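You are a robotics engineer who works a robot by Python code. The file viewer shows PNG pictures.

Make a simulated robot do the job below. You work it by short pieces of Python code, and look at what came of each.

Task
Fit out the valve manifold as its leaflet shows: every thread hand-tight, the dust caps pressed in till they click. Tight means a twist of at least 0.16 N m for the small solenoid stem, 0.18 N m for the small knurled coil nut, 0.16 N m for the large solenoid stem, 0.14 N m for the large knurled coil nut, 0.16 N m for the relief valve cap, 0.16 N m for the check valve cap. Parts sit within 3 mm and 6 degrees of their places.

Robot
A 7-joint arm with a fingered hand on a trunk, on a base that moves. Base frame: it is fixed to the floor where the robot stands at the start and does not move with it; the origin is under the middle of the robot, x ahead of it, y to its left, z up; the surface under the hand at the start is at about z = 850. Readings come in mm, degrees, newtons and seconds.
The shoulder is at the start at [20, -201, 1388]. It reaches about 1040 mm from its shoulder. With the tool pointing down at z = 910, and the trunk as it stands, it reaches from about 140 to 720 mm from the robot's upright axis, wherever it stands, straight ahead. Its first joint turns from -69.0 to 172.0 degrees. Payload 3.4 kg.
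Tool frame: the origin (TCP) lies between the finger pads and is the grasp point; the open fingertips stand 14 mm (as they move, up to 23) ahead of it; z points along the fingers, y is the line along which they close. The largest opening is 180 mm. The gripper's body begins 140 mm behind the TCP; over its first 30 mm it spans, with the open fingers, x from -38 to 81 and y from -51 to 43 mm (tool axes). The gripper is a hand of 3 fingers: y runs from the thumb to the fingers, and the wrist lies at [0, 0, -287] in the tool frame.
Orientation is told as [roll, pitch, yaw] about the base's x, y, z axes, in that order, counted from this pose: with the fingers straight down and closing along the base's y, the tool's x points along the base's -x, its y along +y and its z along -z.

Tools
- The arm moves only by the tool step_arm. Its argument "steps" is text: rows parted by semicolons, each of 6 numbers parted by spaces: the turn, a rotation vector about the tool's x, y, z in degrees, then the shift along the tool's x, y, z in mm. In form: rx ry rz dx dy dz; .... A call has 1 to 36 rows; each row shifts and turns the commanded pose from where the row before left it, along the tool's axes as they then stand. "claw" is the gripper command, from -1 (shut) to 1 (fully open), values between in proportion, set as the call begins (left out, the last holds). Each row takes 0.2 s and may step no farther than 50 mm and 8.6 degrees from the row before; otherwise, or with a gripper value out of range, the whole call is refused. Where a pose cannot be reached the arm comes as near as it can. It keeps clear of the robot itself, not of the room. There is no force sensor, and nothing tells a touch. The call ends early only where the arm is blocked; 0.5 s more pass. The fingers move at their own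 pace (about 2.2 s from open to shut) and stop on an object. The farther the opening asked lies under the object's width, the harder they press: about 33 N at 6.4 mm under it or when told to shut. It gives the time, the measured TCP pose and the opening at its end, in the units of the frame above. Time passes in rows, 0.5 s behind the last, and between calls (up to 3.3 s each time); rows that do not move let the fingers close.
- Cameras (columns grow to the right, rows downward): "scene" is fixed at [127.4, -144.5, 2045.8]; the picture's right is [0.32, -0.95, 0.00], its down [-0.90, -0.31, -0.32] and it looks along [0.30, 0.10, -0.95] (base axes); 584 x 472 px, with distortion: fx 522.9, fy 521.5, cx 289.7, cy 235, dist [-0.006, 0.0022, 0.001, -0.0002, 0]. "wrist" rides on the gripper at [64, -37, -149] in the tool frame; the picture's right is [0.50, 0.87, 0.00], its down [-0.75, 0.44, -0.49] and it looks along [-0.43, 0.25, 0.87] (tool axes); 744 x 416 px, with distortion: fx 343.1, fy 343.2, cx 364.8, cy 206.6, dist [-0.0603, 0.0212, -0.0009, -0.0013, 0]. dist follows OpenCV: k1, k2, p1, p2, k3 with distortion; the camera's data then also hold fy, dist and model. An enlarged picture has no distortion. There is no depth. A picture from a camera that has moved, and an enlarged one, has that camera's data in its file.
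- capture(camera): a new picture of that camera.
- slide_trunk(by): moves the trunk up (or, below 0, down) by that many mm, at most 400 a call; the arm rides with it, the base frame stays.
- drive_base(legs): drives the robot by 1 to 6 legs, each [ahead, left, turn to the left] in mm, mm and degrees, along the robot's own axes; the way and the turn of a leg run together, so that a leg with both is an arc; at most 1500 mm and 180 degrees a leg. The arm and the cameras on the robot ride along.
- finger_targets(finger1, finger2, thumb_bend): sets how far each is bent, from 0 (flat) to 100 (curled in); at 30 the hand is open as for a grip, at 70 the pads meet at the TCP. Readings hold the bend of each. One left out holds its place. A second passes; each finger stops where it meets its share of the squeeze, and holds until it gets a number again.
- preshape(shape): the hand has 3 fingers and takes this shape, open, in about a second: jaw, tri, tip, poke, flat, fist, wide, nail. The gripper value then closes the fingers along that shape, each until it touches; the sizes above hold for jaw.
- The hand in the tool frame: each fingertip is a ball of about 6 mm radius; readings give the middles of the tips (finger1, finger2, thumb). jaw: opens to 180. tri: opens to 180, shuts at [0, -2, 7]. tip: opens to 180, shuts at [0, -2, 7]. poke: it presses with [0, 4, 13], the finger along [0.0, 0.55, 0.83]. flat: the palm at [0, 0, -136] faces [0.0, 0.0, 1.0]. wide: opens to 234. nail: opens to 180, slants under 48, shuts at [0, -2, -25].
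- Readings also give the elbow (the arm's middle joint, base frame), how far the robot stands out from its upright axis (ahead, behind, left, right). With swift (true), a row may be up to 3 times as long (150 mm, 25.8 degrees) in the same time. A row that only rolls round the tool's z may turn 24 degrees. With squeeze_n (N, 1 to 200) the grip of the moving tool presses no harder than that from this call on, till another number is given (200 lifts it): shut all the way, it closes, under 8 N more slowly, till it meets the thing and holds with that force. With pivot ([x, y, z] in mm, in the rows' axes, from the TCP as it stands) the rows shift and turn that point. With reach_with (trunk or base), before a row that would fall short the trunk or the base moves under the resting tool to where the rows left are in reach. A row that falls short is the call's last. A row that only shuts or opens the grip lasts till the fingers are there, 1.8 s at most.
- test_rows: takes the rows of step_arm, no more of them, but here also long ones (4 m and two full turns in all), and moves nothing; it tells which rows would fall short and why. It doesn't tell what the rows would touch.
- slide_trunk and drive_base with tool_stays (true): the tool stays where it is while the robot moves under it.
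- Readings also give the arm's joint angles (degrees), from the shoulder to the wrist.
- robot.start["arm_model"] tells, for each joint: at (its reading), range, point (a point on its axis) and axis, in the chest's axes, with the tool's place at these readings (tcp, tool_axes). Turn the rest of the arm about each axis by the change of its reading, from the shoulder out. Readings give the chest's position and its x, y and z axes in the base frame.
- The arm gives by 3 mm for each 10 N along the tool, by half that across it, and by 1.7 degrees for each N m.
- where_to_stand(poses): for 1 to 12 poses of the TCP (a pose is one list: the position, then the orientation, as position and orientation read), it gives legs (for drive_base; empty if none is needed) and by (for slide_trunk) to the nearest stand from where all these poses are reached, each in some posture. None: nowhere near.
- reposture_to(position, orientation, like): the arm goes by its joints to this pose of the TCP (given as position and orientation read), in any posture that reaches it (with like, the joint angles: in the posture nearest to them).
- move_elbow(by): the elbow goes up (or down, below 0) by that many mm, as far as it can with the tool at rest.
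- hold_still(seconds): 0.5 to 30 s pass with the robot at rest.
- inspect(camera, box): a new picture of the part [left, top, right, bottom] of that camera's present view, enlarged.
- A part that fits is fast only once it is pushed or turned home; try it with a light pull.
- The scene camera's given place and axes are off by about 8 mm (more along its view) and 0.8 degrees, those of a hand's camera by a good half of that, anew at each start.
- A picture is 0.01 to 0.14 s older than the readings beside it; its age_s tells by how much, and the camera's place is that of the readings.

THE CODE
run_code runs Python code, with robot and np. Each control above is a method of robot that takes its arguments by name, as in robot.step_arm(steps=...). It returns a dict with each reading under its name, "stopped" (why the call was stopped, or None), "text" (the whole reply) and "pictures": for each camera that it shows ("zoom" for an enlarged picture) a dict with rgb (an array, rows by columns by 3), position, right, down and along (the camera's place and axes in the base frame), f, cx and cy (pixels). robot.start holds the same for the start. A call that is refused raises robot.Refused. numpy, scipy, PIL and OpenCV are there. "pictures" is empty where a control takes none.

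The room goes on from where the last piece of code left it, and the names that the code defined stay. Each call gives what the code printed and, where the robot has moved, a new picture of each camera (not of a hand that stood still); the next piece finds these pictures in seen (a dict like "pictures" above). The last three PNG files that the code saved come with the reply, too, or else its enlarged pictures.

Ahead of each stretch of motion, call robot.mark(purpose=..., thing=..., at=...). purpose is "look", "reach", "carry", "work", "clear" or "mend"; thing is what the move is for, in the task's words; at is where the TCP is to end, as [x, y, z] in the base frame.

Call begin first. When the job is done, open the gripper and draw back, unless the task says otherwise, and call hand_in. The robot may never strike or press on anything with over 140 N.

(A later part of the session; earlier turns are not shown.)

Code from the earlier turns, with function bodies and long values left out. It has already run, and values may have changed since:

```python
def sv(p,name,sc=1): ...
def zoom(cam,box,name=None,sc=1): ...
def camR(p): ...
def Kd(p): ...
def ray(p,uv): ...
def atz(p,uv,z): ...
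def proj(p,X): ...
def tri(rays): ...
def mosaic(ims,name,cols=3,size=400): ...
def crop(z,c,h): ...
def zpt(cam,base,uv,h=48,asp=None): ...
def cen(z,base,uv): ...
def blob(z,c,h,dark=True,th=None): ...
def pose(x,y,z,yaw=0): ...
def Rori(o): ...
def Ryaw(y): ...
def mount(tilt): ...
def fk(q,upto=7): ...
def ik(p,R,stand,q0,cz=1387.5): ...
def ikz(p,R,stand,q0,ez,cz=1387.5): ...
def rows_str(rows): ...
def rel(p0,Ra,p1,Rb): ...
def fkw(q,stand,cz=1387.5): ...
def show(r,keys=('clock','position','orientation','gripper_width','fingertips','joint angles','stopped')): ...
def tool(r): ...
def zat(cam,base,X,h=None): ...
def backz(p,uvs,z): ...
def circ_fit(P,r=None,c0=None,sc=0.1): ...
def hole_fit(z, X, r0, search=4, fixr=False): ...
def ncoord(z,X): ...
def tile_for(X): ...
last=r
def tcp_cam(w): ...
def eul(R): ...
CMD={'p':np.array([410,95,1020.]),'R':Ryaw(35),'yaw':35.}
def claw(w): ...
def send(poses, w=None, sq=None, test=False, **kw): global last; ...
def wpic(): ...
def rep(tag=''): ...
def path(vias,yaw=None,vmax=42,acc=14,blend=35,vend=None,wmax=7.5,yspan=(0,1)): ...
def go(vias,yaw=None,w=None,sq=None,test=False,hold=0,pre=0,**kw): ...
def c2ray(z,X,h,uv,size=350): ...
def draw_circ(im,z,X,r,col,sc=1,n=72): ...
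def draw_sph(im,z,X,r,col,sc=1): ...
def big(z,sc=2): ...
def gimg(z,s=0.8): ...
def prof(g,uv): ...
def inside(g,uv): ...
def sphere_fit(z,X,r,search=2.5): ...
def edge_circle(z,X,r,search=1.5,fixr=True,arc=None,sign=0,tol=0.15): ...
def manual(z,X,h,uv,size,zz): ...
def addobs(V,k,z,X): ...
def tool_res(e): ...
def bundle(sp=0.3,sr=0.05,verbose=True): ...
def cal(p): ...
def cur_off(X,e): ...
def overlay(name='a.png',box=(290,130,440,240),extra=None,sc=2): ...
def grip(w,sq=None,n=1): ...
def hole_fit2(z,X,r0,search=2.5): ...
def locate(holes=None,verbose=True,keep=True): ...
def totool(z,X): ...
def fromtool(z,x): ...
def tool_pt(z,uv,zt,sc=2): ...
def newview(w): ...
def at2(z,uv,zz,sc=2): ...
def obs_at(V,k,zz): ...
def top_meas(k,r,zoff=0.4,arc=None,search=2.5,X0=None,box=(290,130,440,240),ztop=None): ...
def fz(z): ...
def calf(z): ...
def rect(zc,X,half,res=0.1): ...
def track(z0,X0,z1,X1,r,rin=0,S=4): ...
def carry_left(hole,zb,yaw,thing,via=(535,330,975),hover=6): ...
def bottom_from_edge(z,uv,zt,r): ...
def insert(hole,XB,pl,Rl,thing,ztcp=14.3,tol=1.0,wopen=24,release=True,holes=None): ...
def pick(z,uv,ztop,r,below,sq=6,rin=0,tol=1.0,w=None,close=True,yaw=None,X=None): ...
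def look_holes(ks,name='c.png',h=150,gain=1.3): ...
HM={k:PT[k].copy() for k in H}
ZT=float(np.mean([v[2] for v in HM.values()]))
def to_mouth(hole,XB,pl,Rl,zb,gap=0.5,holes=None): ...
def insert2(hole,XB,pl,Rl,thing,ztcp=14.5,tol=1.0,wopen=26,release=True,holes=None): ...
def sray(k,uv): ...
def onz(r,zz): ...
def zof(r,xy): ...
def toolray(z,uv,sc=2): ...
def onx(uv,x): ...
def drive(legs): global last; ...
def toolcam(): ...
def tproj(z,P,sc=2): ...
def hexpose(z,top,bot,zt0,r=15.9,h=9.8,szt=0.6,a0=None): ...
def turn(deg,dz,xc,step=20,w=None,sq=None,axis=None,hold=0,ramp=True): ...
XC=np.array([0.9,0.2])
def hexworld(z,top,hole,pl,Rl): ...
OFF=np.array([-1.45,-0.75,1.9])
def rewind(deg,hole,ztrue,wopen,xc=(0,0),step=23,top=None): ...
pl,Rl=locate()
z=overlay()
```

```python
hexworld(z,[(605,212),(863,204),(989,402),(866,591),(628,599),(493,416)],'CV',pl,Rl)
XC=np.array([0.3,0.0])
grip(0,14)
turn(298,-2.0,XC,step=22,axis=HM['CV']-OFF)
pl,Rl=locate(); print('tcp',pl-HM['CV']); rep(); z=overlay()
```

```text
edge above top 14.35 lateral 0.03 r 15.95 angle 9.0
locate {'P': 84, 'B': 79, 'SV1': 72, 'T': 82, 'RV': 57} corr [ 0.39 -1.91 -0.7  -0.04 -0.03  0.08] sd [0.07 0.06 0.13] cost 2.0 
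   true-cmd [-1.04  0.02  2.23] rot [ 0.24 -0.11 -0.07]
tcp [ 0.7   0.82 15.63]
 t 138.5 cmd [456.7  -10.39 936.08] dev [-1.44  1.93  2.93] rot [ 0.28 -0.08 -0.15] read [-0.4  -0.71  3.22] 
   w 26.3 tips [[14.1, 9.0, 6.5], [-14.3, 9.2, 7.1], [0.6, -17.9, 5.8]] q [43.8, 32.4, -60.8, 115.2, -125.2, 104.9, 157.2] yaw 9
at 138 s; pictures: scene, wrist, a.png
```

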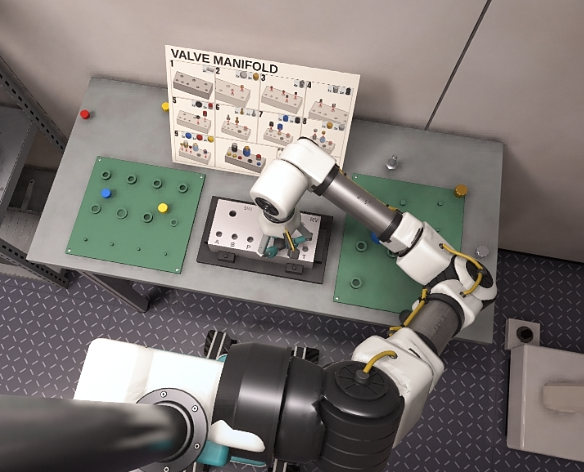

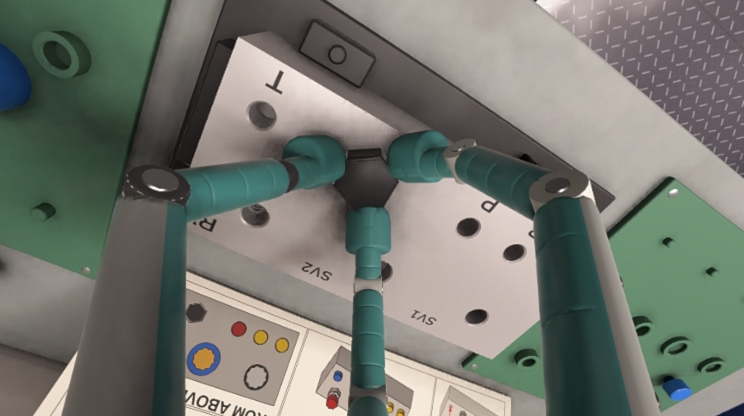

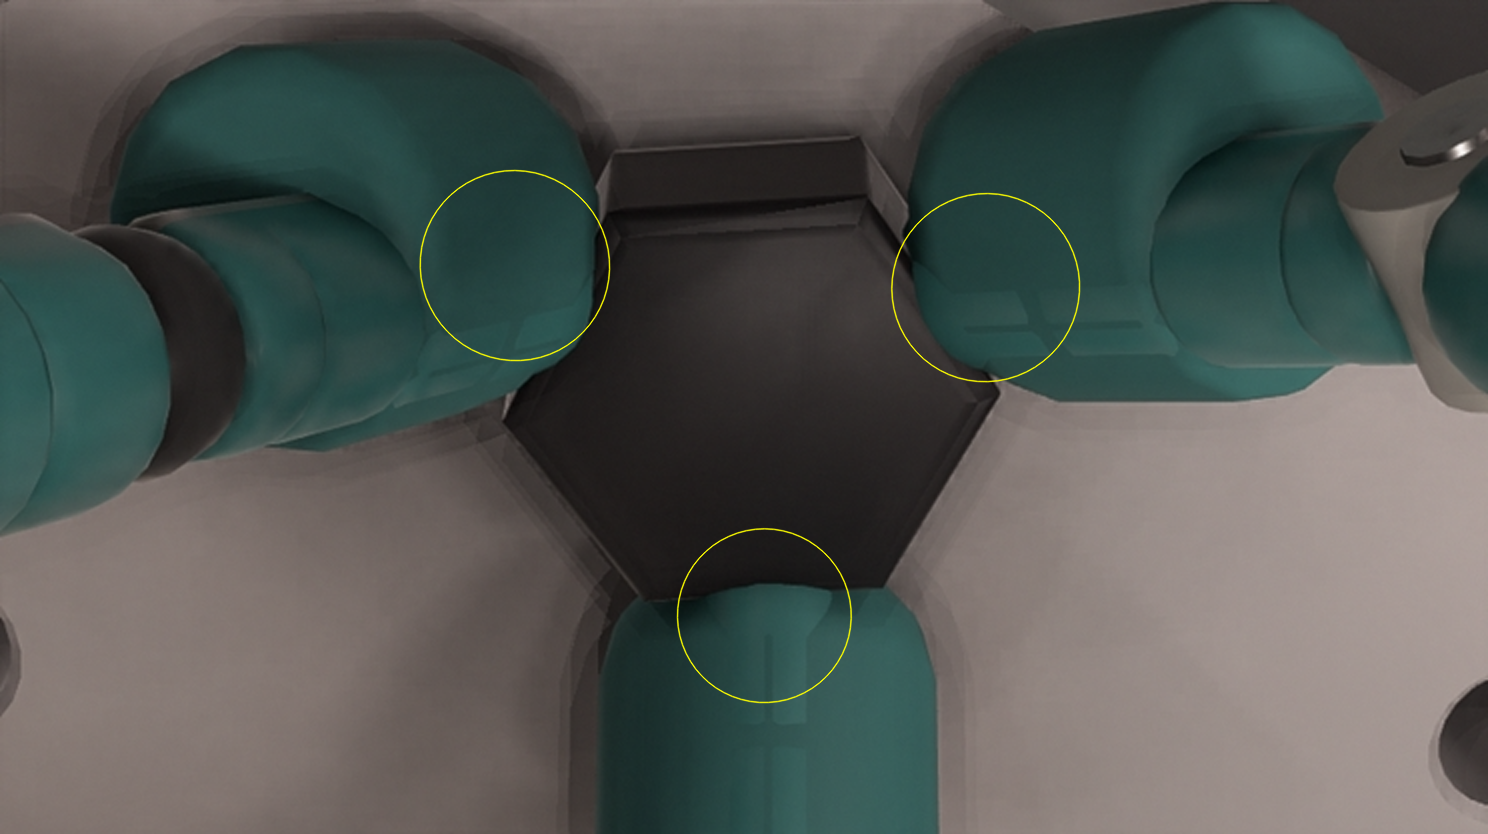

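```python
hexworld(z,[(608,213),(867,198),(1001,392),(883,588),(645,602),(505,422)],'CV',pl,Rl)
c,ax,a=hexpose(z,dict(enumerate([(608,213),(867,198),(1001,392),(883,588),(645,602),(505,422)])),{0:(613,152),1:(861,138)},3.2,r=15.95)
sv(zoom('scene',[250,215,310,270]),'b.png',1.5)
```

```text
edge above top 13.20 lateral 0.07 r 15.95 angle 12.7
hex centre [ 0.88 -0.66  2.52] tilt [0.67 0.7 ] angle -63.7 r 16.02 cost 7.5
at 138 s; pictures: b.png
```

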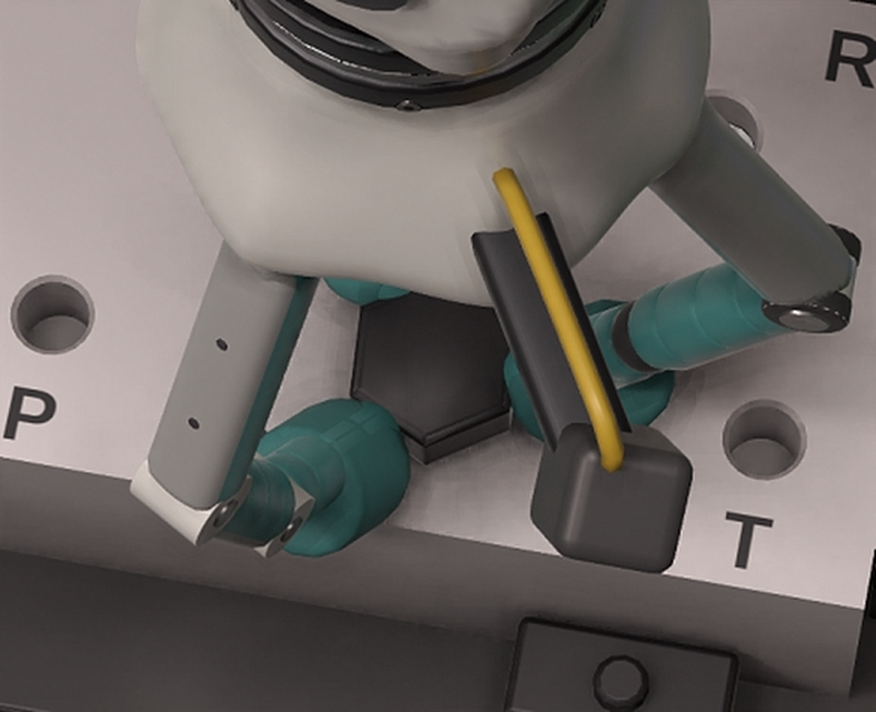

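```python
def stroke(hole,ztrue,back,deg,wopen,sq,pitch=1.5,xc=(0.3,0.0),step=23):
    rewind(back,hole,ztrue,wopen,xc=xc)
    grip(0,sq)
    turn(deg,-pitch*deg/360,np.array(xc),step=step,axis=HM[hole]-OFF)
    pl,Rl=locate(); print('tcp',pl-HM[hole]); rep(); return pl,Rl,overlay()
OFF=np.array([-1.0,-0.2,2.1])
pl,Rl,z=stroke('CV',16.6,303,303,38,10)
```

```text
locate {'P': 83, 'B': 78, 'SV1': 73, 'T': 82, 'RV': 61, 'SV2': 45} corr [ 0.23  0.78 -0.26  0.02  0.03 -0.07] sd [0.08 0.06 0.13] cost 1.5 
   true-cmd [-1.09 -0.57  1.78] rot [ 0.28 -0.02 -0.31]
tcp [ 0.2  -0.32 15.02]
 t 147.8 cmd [456.25 -10.94 935.92] dev [-1.32 -1.34  2.04] rot [ 0.26 -0.04 -0.24] read [-2.05 -0.96  2.08] 
   w 24.7 tips [[14.6, 9.0, 7.6], [-14.8, 9.0, 7.0], [0.8, -17.2, 6.5]] q [44.2, 32.7, -61.4, 115.2, -124.7, 104.3, 157.7] yaw 9
at 148 s; pictures: scene, wrist, a.png
```

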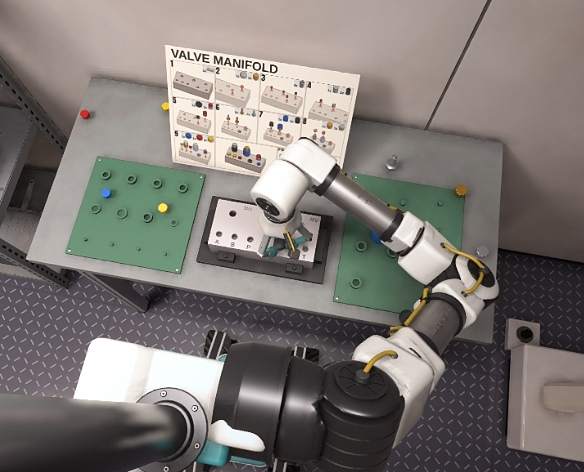

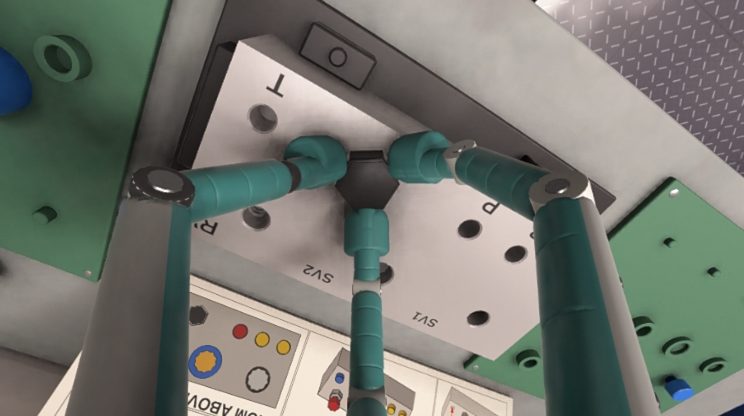

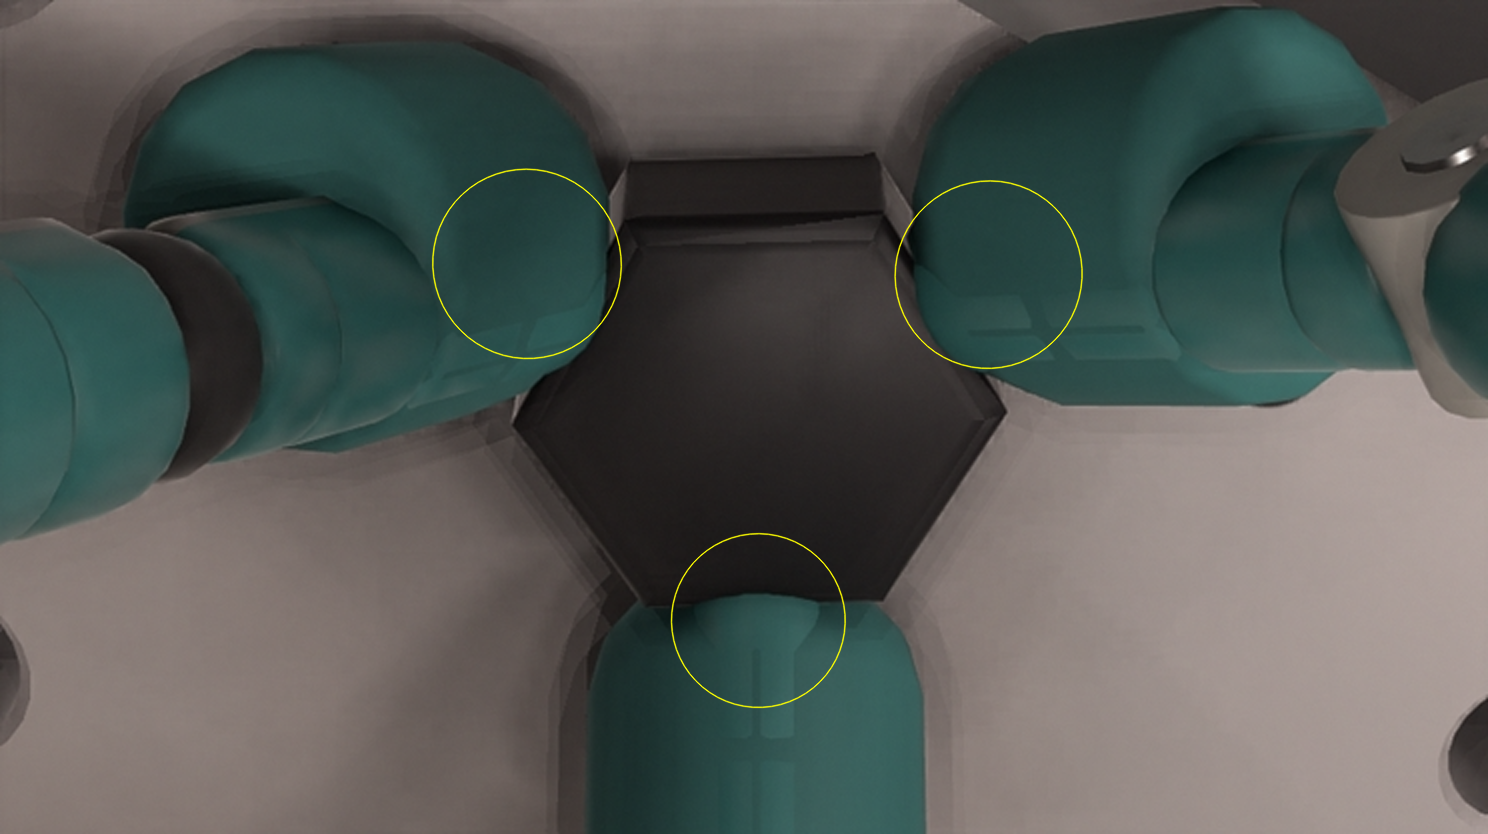

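```python
hexworld(z,[(625,219),(884,213),(1007,412),(883,601),(645,606),(512,425)],'CV',pl,Rl)
# hexagon's side height from the near flat
o,Rc=toolcam()
def wray(z,uv,pl,Rl):
    o,Rc=toolcam(); u=(np.array(uv,float)+0.5)/2-0.5; v=Rl@Rc@np.array([(u[0]-z['cx'])/z['f'],(u[1]-z['cy'])/z['f'],1]); return pl+Rl@o,v/np.linalg.norm(v)
for zz in (11.5,12,12.5):
    P=onz(wray(z,(755,216),pl,Rl),ZT+zz); print(zz,np.hypot(*(P-HM['CV'])[:2]),zof(wray(z,(753,158),pl,Rl),P)-ZT)
```

```text
edge above top 11.75 lateral 0.02 r 16.00 angle 10.3
11.5 13.779800864524159 1.2798559996081167
12 13.977638675305437 1.8137863478240206
12.5 14.175476529127645 2.3477166960399245
at 148 s; pictures: none, as the robot has not moved
```

```python
pl,Rl,z=stroke('CV',15.6,301,308,38,10)
```

```text
locate {'P': 80, 'SV1': 70, 'T': 82, 'RV': 74} corr [ 0.22  0.69  0.25  0.02 -0.   -0.03] sd [0.08 0.06 0.13] cost 0.4 
   true-cmd [-5.31 -3.65  1.18] rot [-0.32  0.39 -0.15]
tcp [-4.01 -3.44 13.4 ]
 t 157.5 cmd [456.25 -10.98 934.9 ] dev [-5.54 -4.33  0.94] rot [-0.35  0.4  -0.11] read [-5.45 -3.62  2.1 ] 
   w 12.8 tips [[6.0, -10.2, 2.1], [13.5, 11.7, -0.9], [-0.3, -14.8, 5.7]] q [43.3, 32.3, -60.7, 115.1, -125.2, 105.6, 164.3] yaw 2
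at 157 s; pictures: scene, wrist, a.png
```

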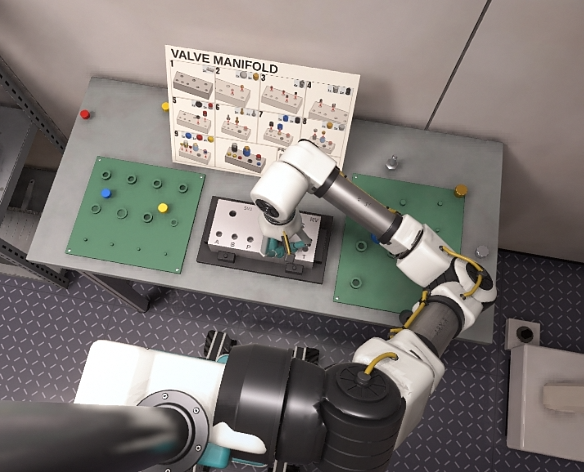

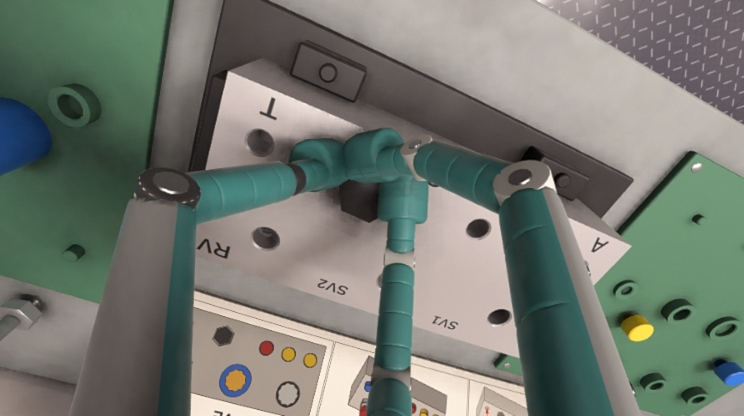

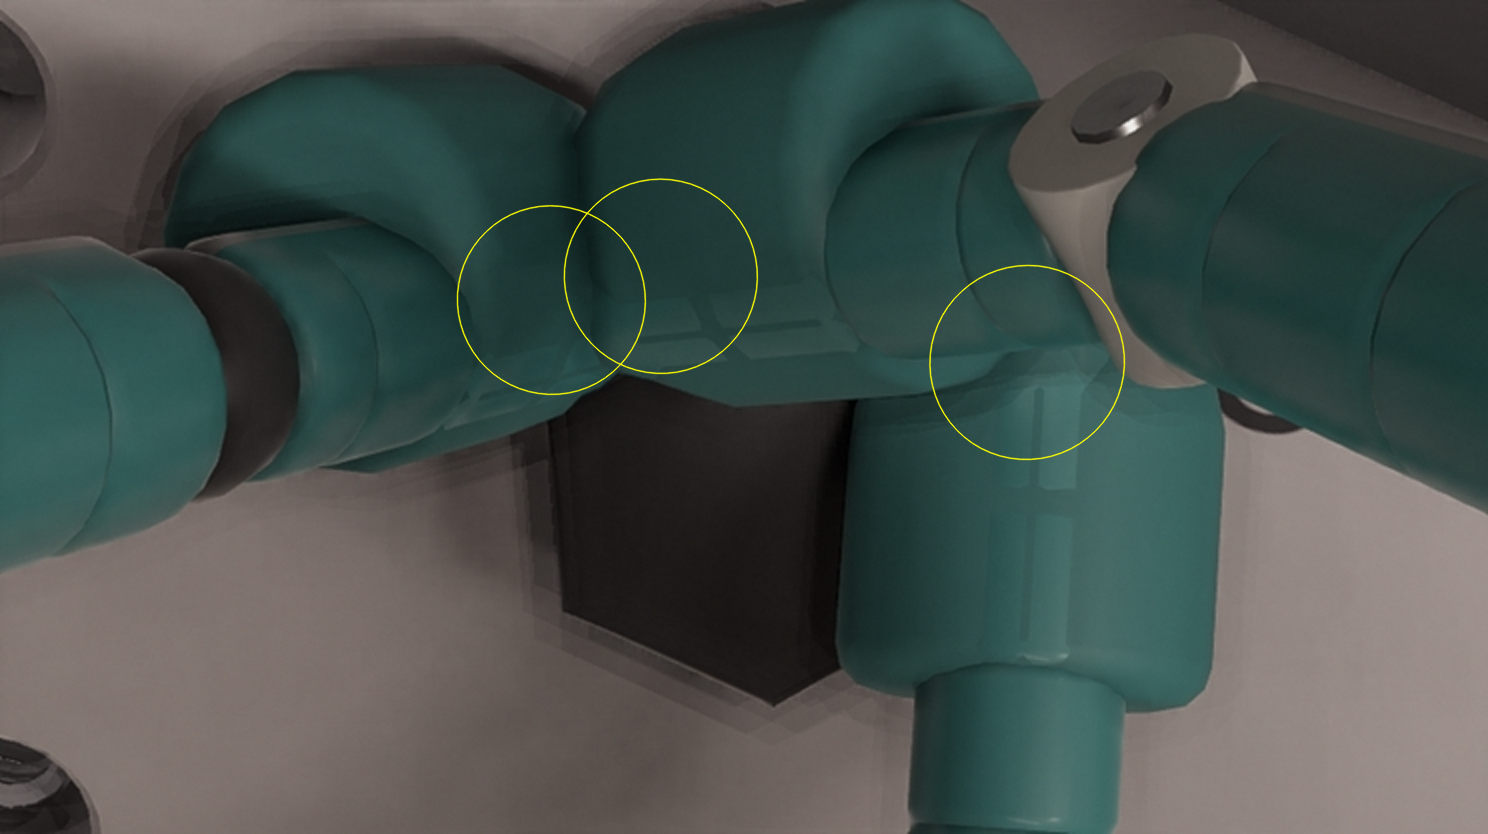

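```python
robot.mark(purpose='mend',thing='check valve cap',at=[float(HM['CV'][0]),float(HM['CV'][1]),ZT+17])
send([(CMD['p']+[0,0,1.5],CMD['R']),(CMD['p']+[0,0,2.5],CMD['R']),(CMD['p']+[0,0,2.5],CMD['R']),(CMD['p']+[0,0,2.5],CMD['R'])],w=40)
pl,Rl=locate(); print('tcp',pl-HM['CV']); rep(); z=overlay(); print(last['text'])
```

```text
locate {'P': 85, 'B': 78, 'SV1': 73, 'T': 62, 'RV': 79, 'SV2': 55} corr [-0.38  0.14 -0.09 -0.05  0.01  0.02] sd [0.08 0.07 0.12] cost 0.6 
   true-cmd [0.14 0.06 2.33] rot [ 0.18  0.05 -0.13]
tcp [ 1.44  0.27 17.04]
 t 158.8 cmd [456.25 -10.98 937.4 ] dev [ 0.52 -0.09  2.41] rot [ 0.23  0.04 -0.15] read [-0.45  0.58  2.9 ] 
   w 39.5 tips [[22.5, 13.8, 6.3], [-23.8, 13.1, 6.7], [0.2, -26.0, 7.6]] q [43.7, 32.3, -60.2, 115.1, -125.0, 105.4, 164.0] yaw 2
clock: 158.8
position: [455.8, -10.4, 940.3]
orientation: [0.2, 0.1, 1.9]
gripper_width: 39.5
shape: jaw
bend: [61.0, 61.0, 62.0]
fingertips: [[22.5, 13.8, 6.3], [-23.8, 13.1, 6.7], [0.2, -26.0, 7.6]]
joint angles: [43.7, 32.3, -60.2, 115.1, -125.0, 105.4, 164.0]
elbow: [408.9, -356.1, 1153.6]
joints allow a turn about the tool's z of: [10.0, -350.0]
trunk travel left (down, up): [-494.0, 48.0]
robot x, y, heading: [90.0, -13.3, 8.3]
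stands out: [476.0, 282.0, 262.0, 466.0]
chest position: [93.8, -17.3, 1387.0]
chest axes: [[0.9896, 0.1438, -0.0039], [-0.1438, 0.9896, 0.0033], [0.0043, -0.0027, 1.0]]
at 159 s; pictures: scene, wrist, a.png
```

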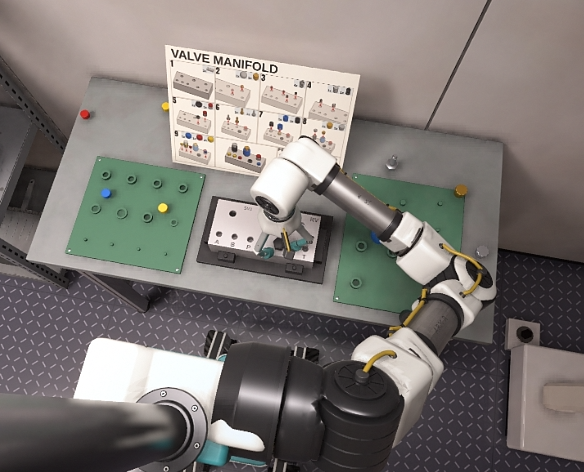

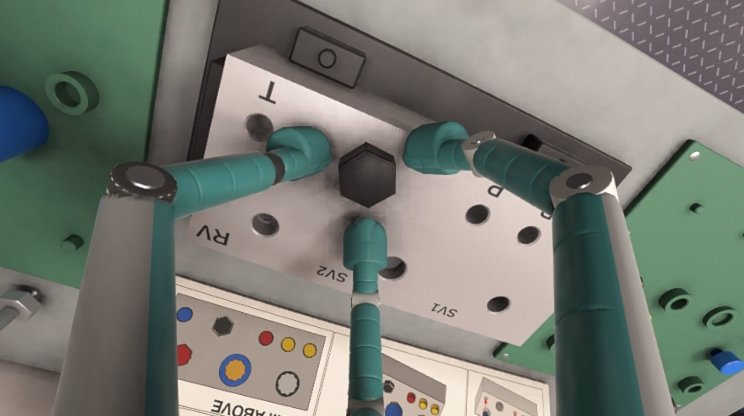

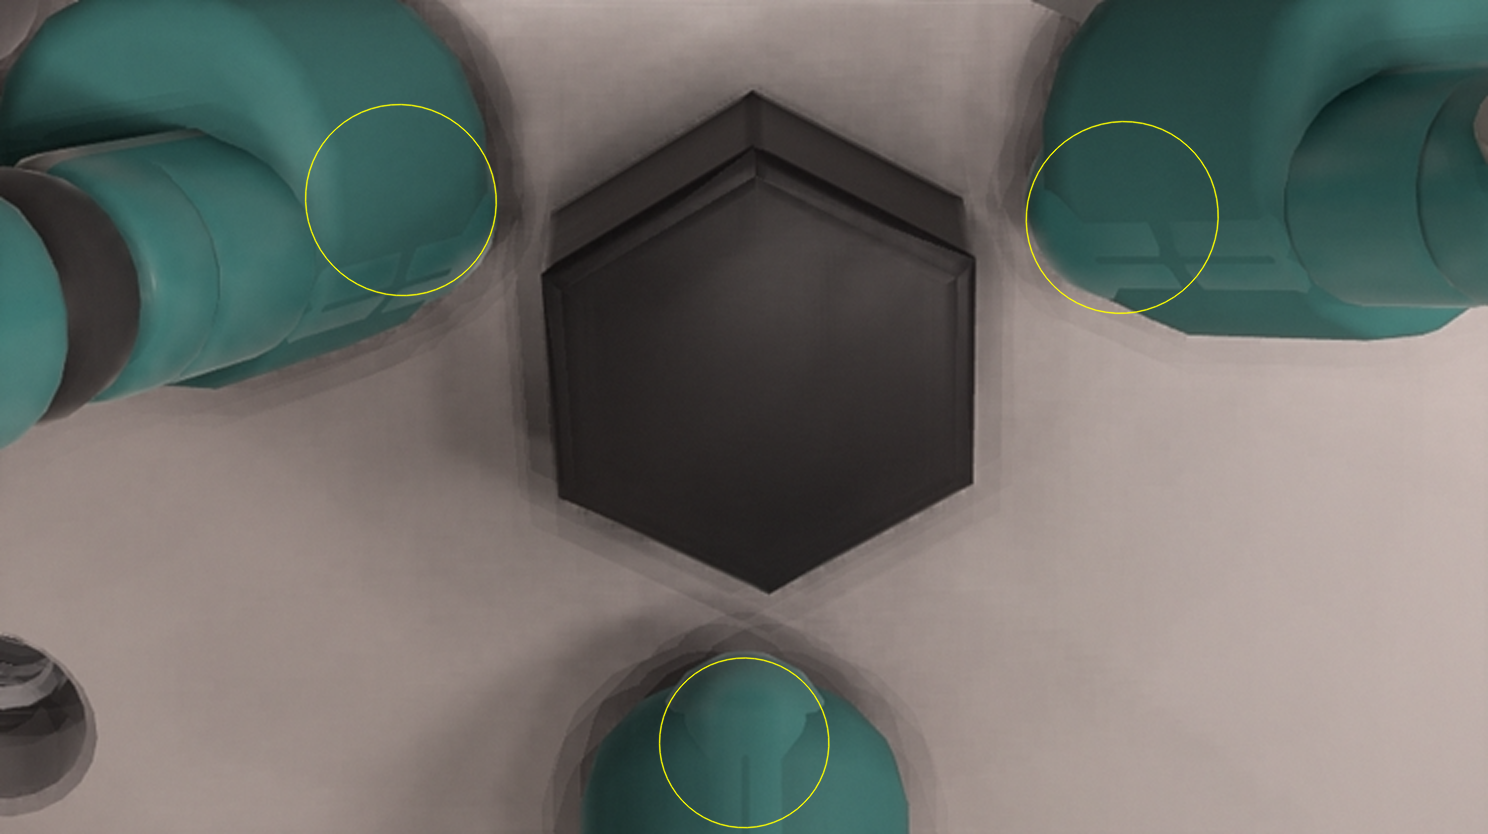

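```python
ez,a0=hexworld(z,[(542,272),(755,147),(975,258),(973,483),(770,593),(559,497)],'CV',pl,Rl)
P=onz(wray(z,(755,147),pl,Rl),ZT+ez); print('bottom',zof(wray(z,(753,91),pl,Rl),P)-ZT)
robot.mark(purpose='work',thing='check valve cap',at=[float(HM['CV'][0]),float(HM['CV'][1]),ZT+14.5])
OFF=np.array([-0.4,-0.1,2.2])
back=(a0-CMD['yaw'])%60; print(back)
p1=HM['CV']+[0,0,14.3]-OFF; y0=CMD['yaw']
send([((CMD['p']+p1)/2,Ryaw(y0+back/2)),(p1,Ryaw(y0+back))]); CMD['yaw']=y0+back
grip(0,20)
pl,Rl=locate(); print('tcp',pl-HM['CV']); rep(); z=overlay(); YG=eul(Rl)[2]-CMD['yaw']; print(YG)
```

```text
edge above top 11.05 lateral 0.08 r 15.99 angle 34.0
bottom 0.40363172327170105
31.963472793750455
locate {'A': 63, 'P': 90, 'B': 85, 'SV1': 69, 'T': 90, 'SV2': 72} corr [ 0.51 -0.63 -0.17 -0.01  0.01  0.06] sd [0.06 0.07 0.16] cost 0.8 
   true-cmd [ 0.03 -1.17  1.23] rot [ 0.04  0.14 -0.2 ]
tcp [ 0.43 -1.07 13.33]
 t 161.1 cmd [455.35 -11.09 934.78] dev [-0.48 -0.54  1.4 ] rot [ 0.05  0.12 -0.26] read [ 0.15 -0.61  2.02] 
   w 22.7 tips [[15.3, 8.5, 7.1], [-15.5, 9.5, 7.4], [0.2, -16.0, 6.3]] q [47.8, 33.7, -65.8, 114.7, -122.4, 101.6, 134.6] yaw 34.0
-0.19824555975238667
at 161 s; pictures: scene, wrist, a.png
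```

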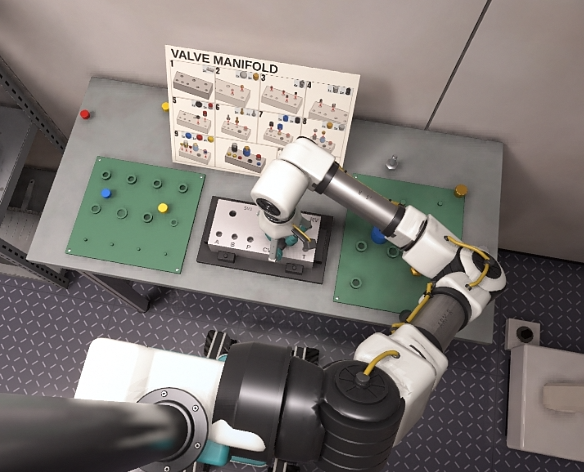

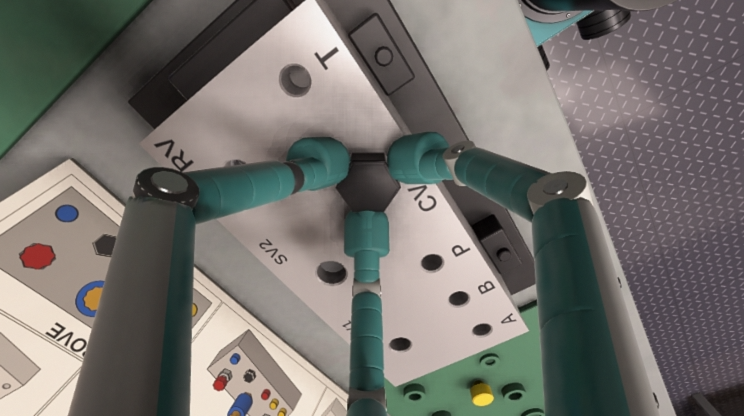

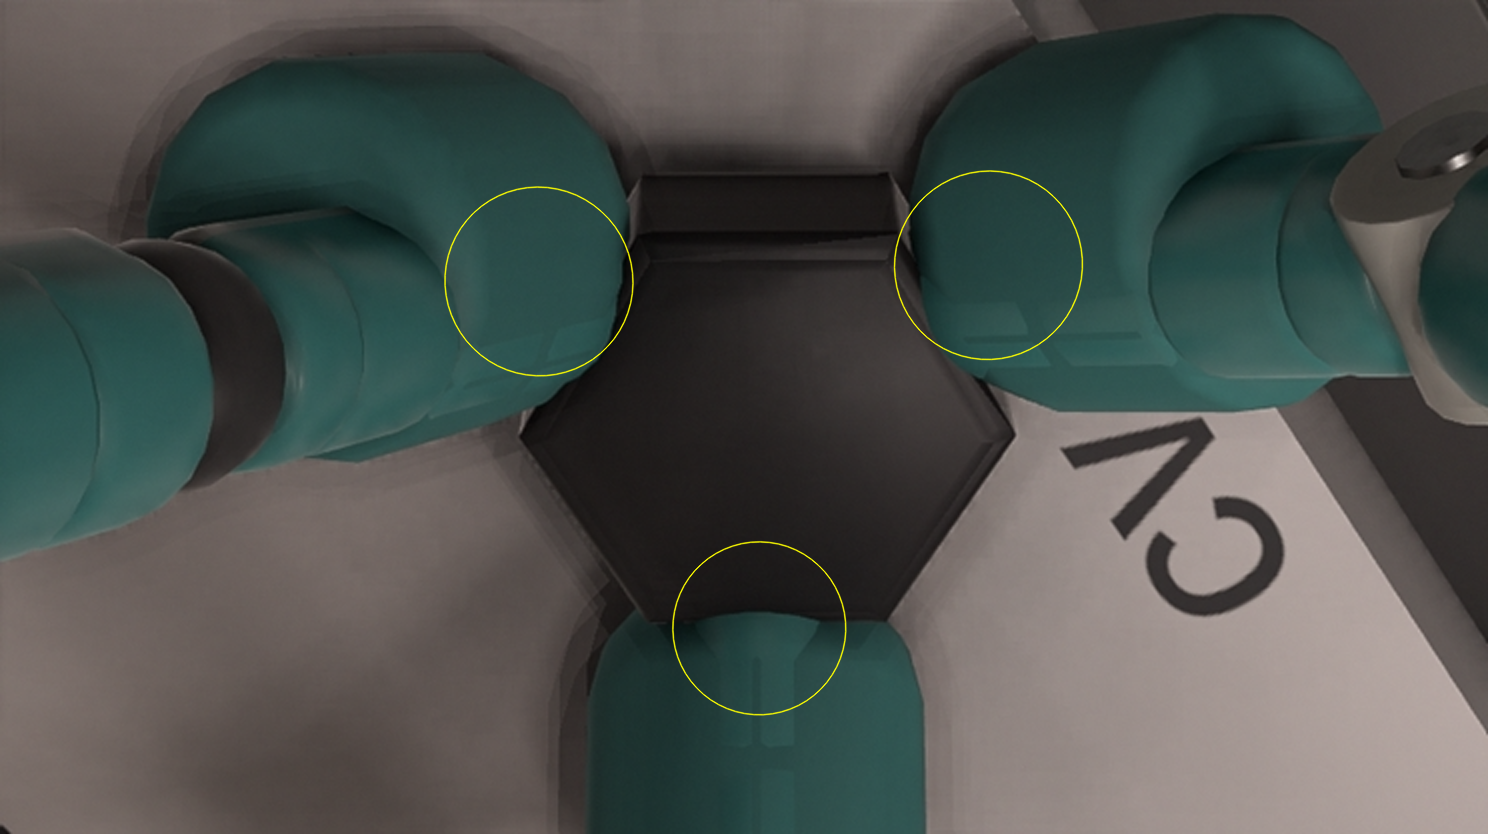

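```python
hexworld(z,[(640,234),(899,233),(1015,435),(886,621),(651,622),(520,437)],'CV',pl,Rl)
turn(12,0,np.array([0.,0.]),step=6,ramp=False)
pl,Rl=locate(); print('tcp',pl-HM['CV']); rep(); z=overlay(); print('yaw lag',eul(Rl)[2]-CMD['yaw'])
```

```text
edge above top 11.15 lateral 0.11 r 15.95 angle 34.0
locate {'A': 61, 'P': 89, 'B': 81, 'SV1': 71, 'T': 90} corr [ 0.49 -0.2  -0.45 -0.06  0.02 -0.01] sd [0.07 0.06 0.18] cost 0.7 
   true-cmd [ 1.08 -0.38  1.17] rot [ 0.32 -0.12  0.22]
tcp [ 1.49 -0.28 13.27]
 t 162.1 cmd [455.35 -11.09 934.78] dev [ 0.59 -0.17  1.62] rot [ 0.37 -0.14  0.22] read [0.15 0.19 2.12] 
   w 22.7 tips [[16.5, 5.8, 6.9], [-13.0, 10.8, 6.2], [0.2, -16.0, 6.3]] q [46.7, 33.5, -64.6, 114.9, -123.3, 102.2, 145.6] yaw 22.0
yaw lag 0.21851745201771777
at 162 s; pictures: scene, wrist, a.png
```

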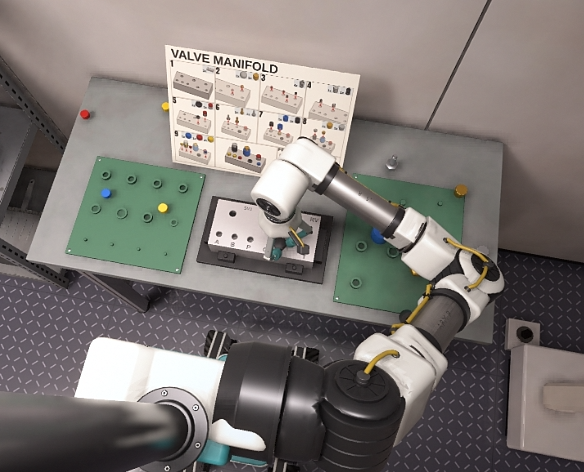

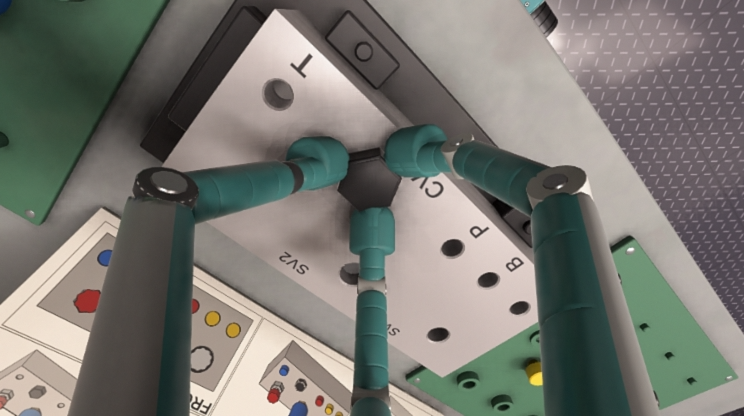

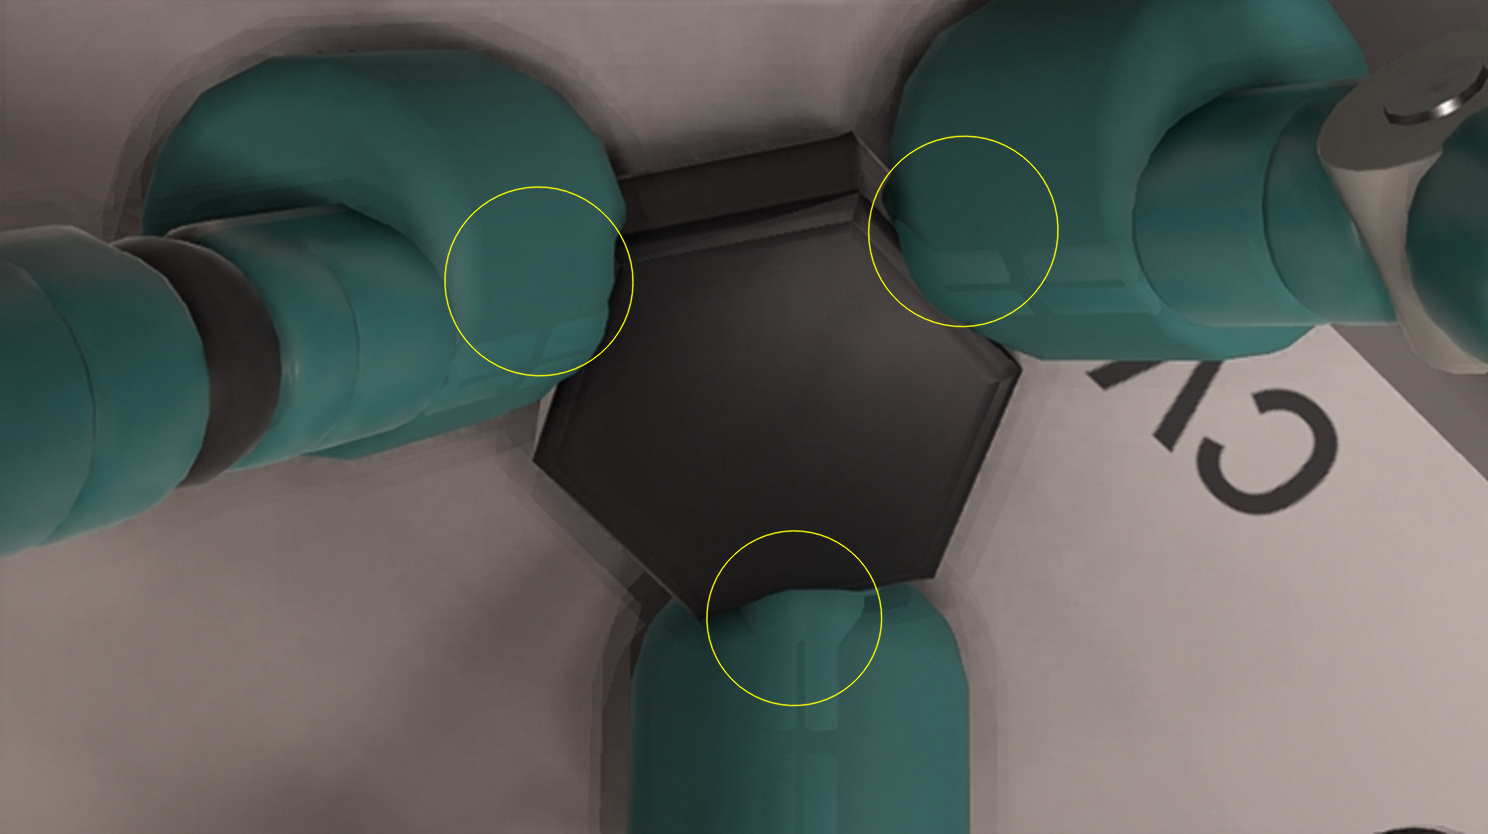

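```python
hexworld(z,[(614,238),(860,190),(1022,368),(934,577),(703,620),(533,461)],'CV',pl,Rl)
turn(10,0,np.array([0.,0.]),step=5,ramp=False)
pl,Rl=locate(); print('tcp',pl-HM['CV']); rep(); z=overlay(); print('yaw lag',eul(Rl)[2]-CMD['yaw'])
```

```text
edge above top 11.05 lateral 0.20 r 15.96 angle 33.8
locate {'P': 84, 'B': 81, 'SV1': 71, 'T': 84} corr [ 0.2  -0.83 -1.   -0.01 -0.03  0.1 ] sd [0.08 0.07 0.15] cost 1.5 
   true-cmd [ 1.85 -0.45  1.38] rot [ 0.12 -0.29  0.79]
tcp [ 2.25 -0.35 13.48]
 t 163.1 cmd [455.35 -11.09 934.78] dev [1.65 0.38 2.38] rot [ 0.13 -0.26  0.69] read [ 1.85 -0.61  1.72] 
   w 22.6 tips [[18.3, 5.0, 7.5], [-11.3, 11.8, 6.1], [0.2, -16.0, 6.3]] q [45.4, 32.9, -62.9, 115.1, -124.5, 103.5, 154.4] yaw 12.0
yaw lag 0.7900512448084545
at 163 s; pictures: scene, wrist, a.png
```

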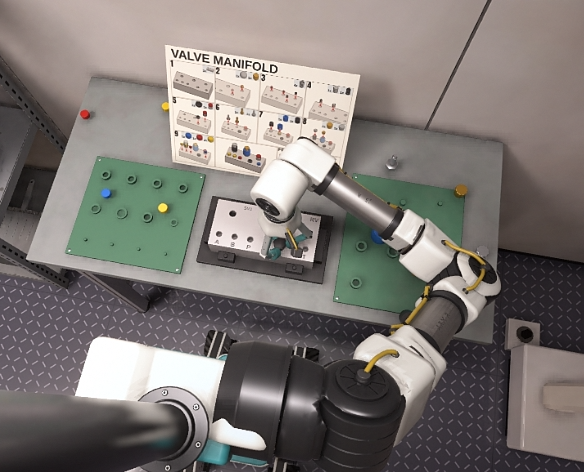

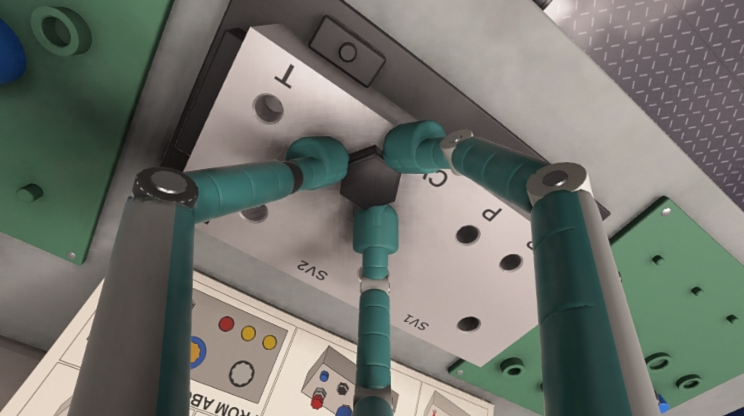

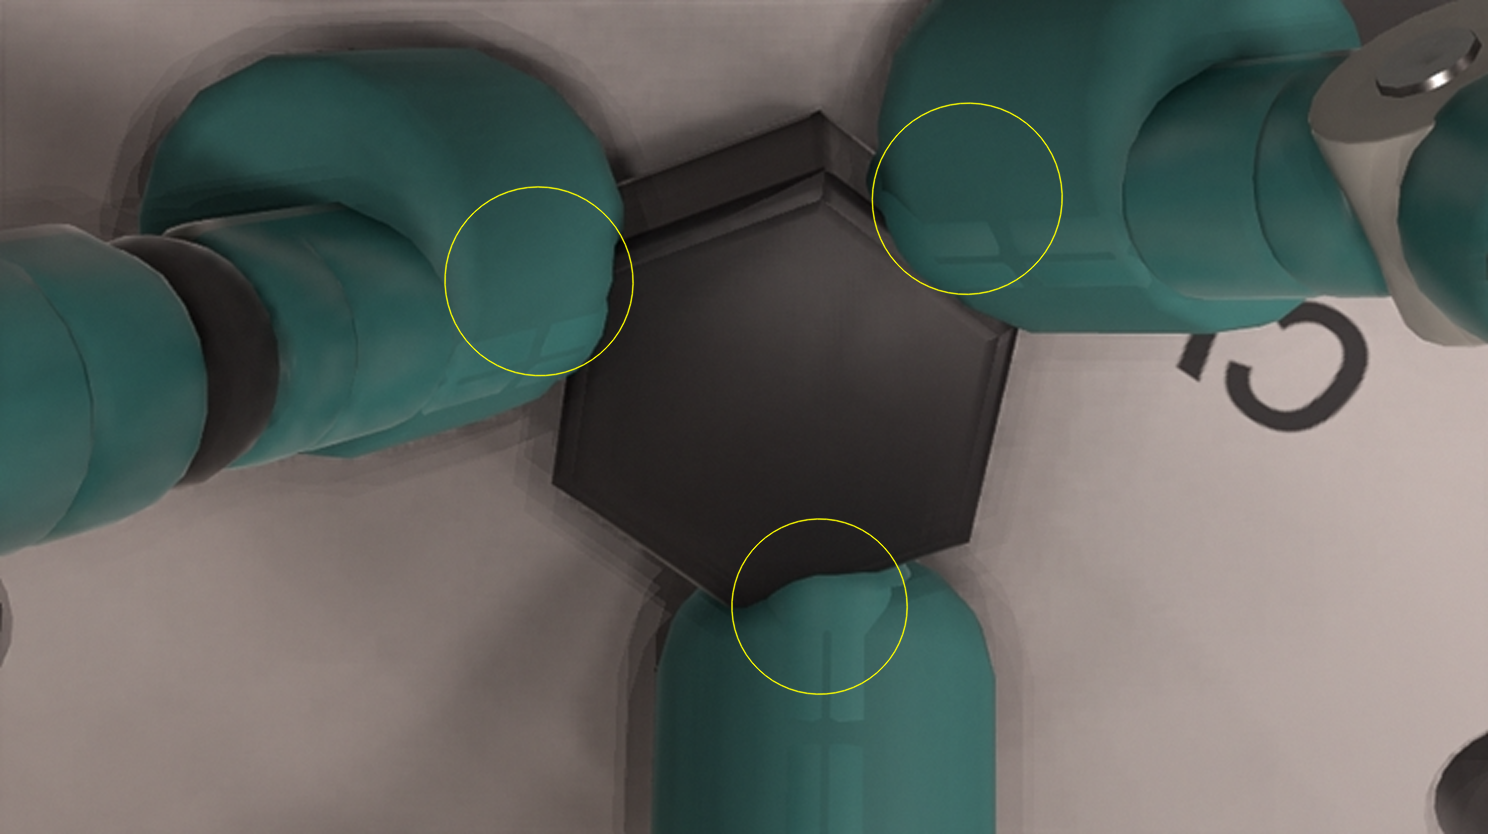

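```python
hexworld(z,[(588,256),(826,168),(1018,324),(969,541),(737,612),(552,483)],'CV',pl,Rl)
ya=eul(Rl)[2]; pa=pl.copy()
robot.mark(purpose='clear',thing='check valve cap',at=[float(a) for a in CMD['p']])
grip(42)
pl,Rl=locate(); print('tcp',pl-HM['CV']); rep(); z=overlay(); print('spring back',ya-eul(Rl)[2],pa-pl)
```

```text
edge above top 11.00 lateral 0.01 r 15.91 angle 33.4
locate {'P': 82, 'B': 76, 'SV1': 69, 'T': 72, 'RV': 78} corr [ 0.11  0.58 -0.36  0.02  0.    0.11] sd [0.07 0.06 0.12] cost 1.0 
   true-cmd [-1.25 -0.05  2.57] rot [ 0.16 -0.19  0.05]
tcp [-0.85  0.05 14.67]
 t 164.7 cmd [455.35 -11.09 934.78] dev [-1.36 -0.64  2.92] rot [ 0.13 -0.19 -0.06] read [-1.65  0.49  2.62] 
   w 41.3 tips [[23.8, 12.8, 6.8], [-23.6, 13.1, 7.4], [0.0, -26.5, 6.9]] q [45.2, 33.0, -62.7, 115.3, -124.3, 103.6, 155.2] yaw 12.0
spring back 0.7410841866596432 [ 3.1  -0.39 -1.19]
at 165 s; pictures: scene, wrist, a.png
```

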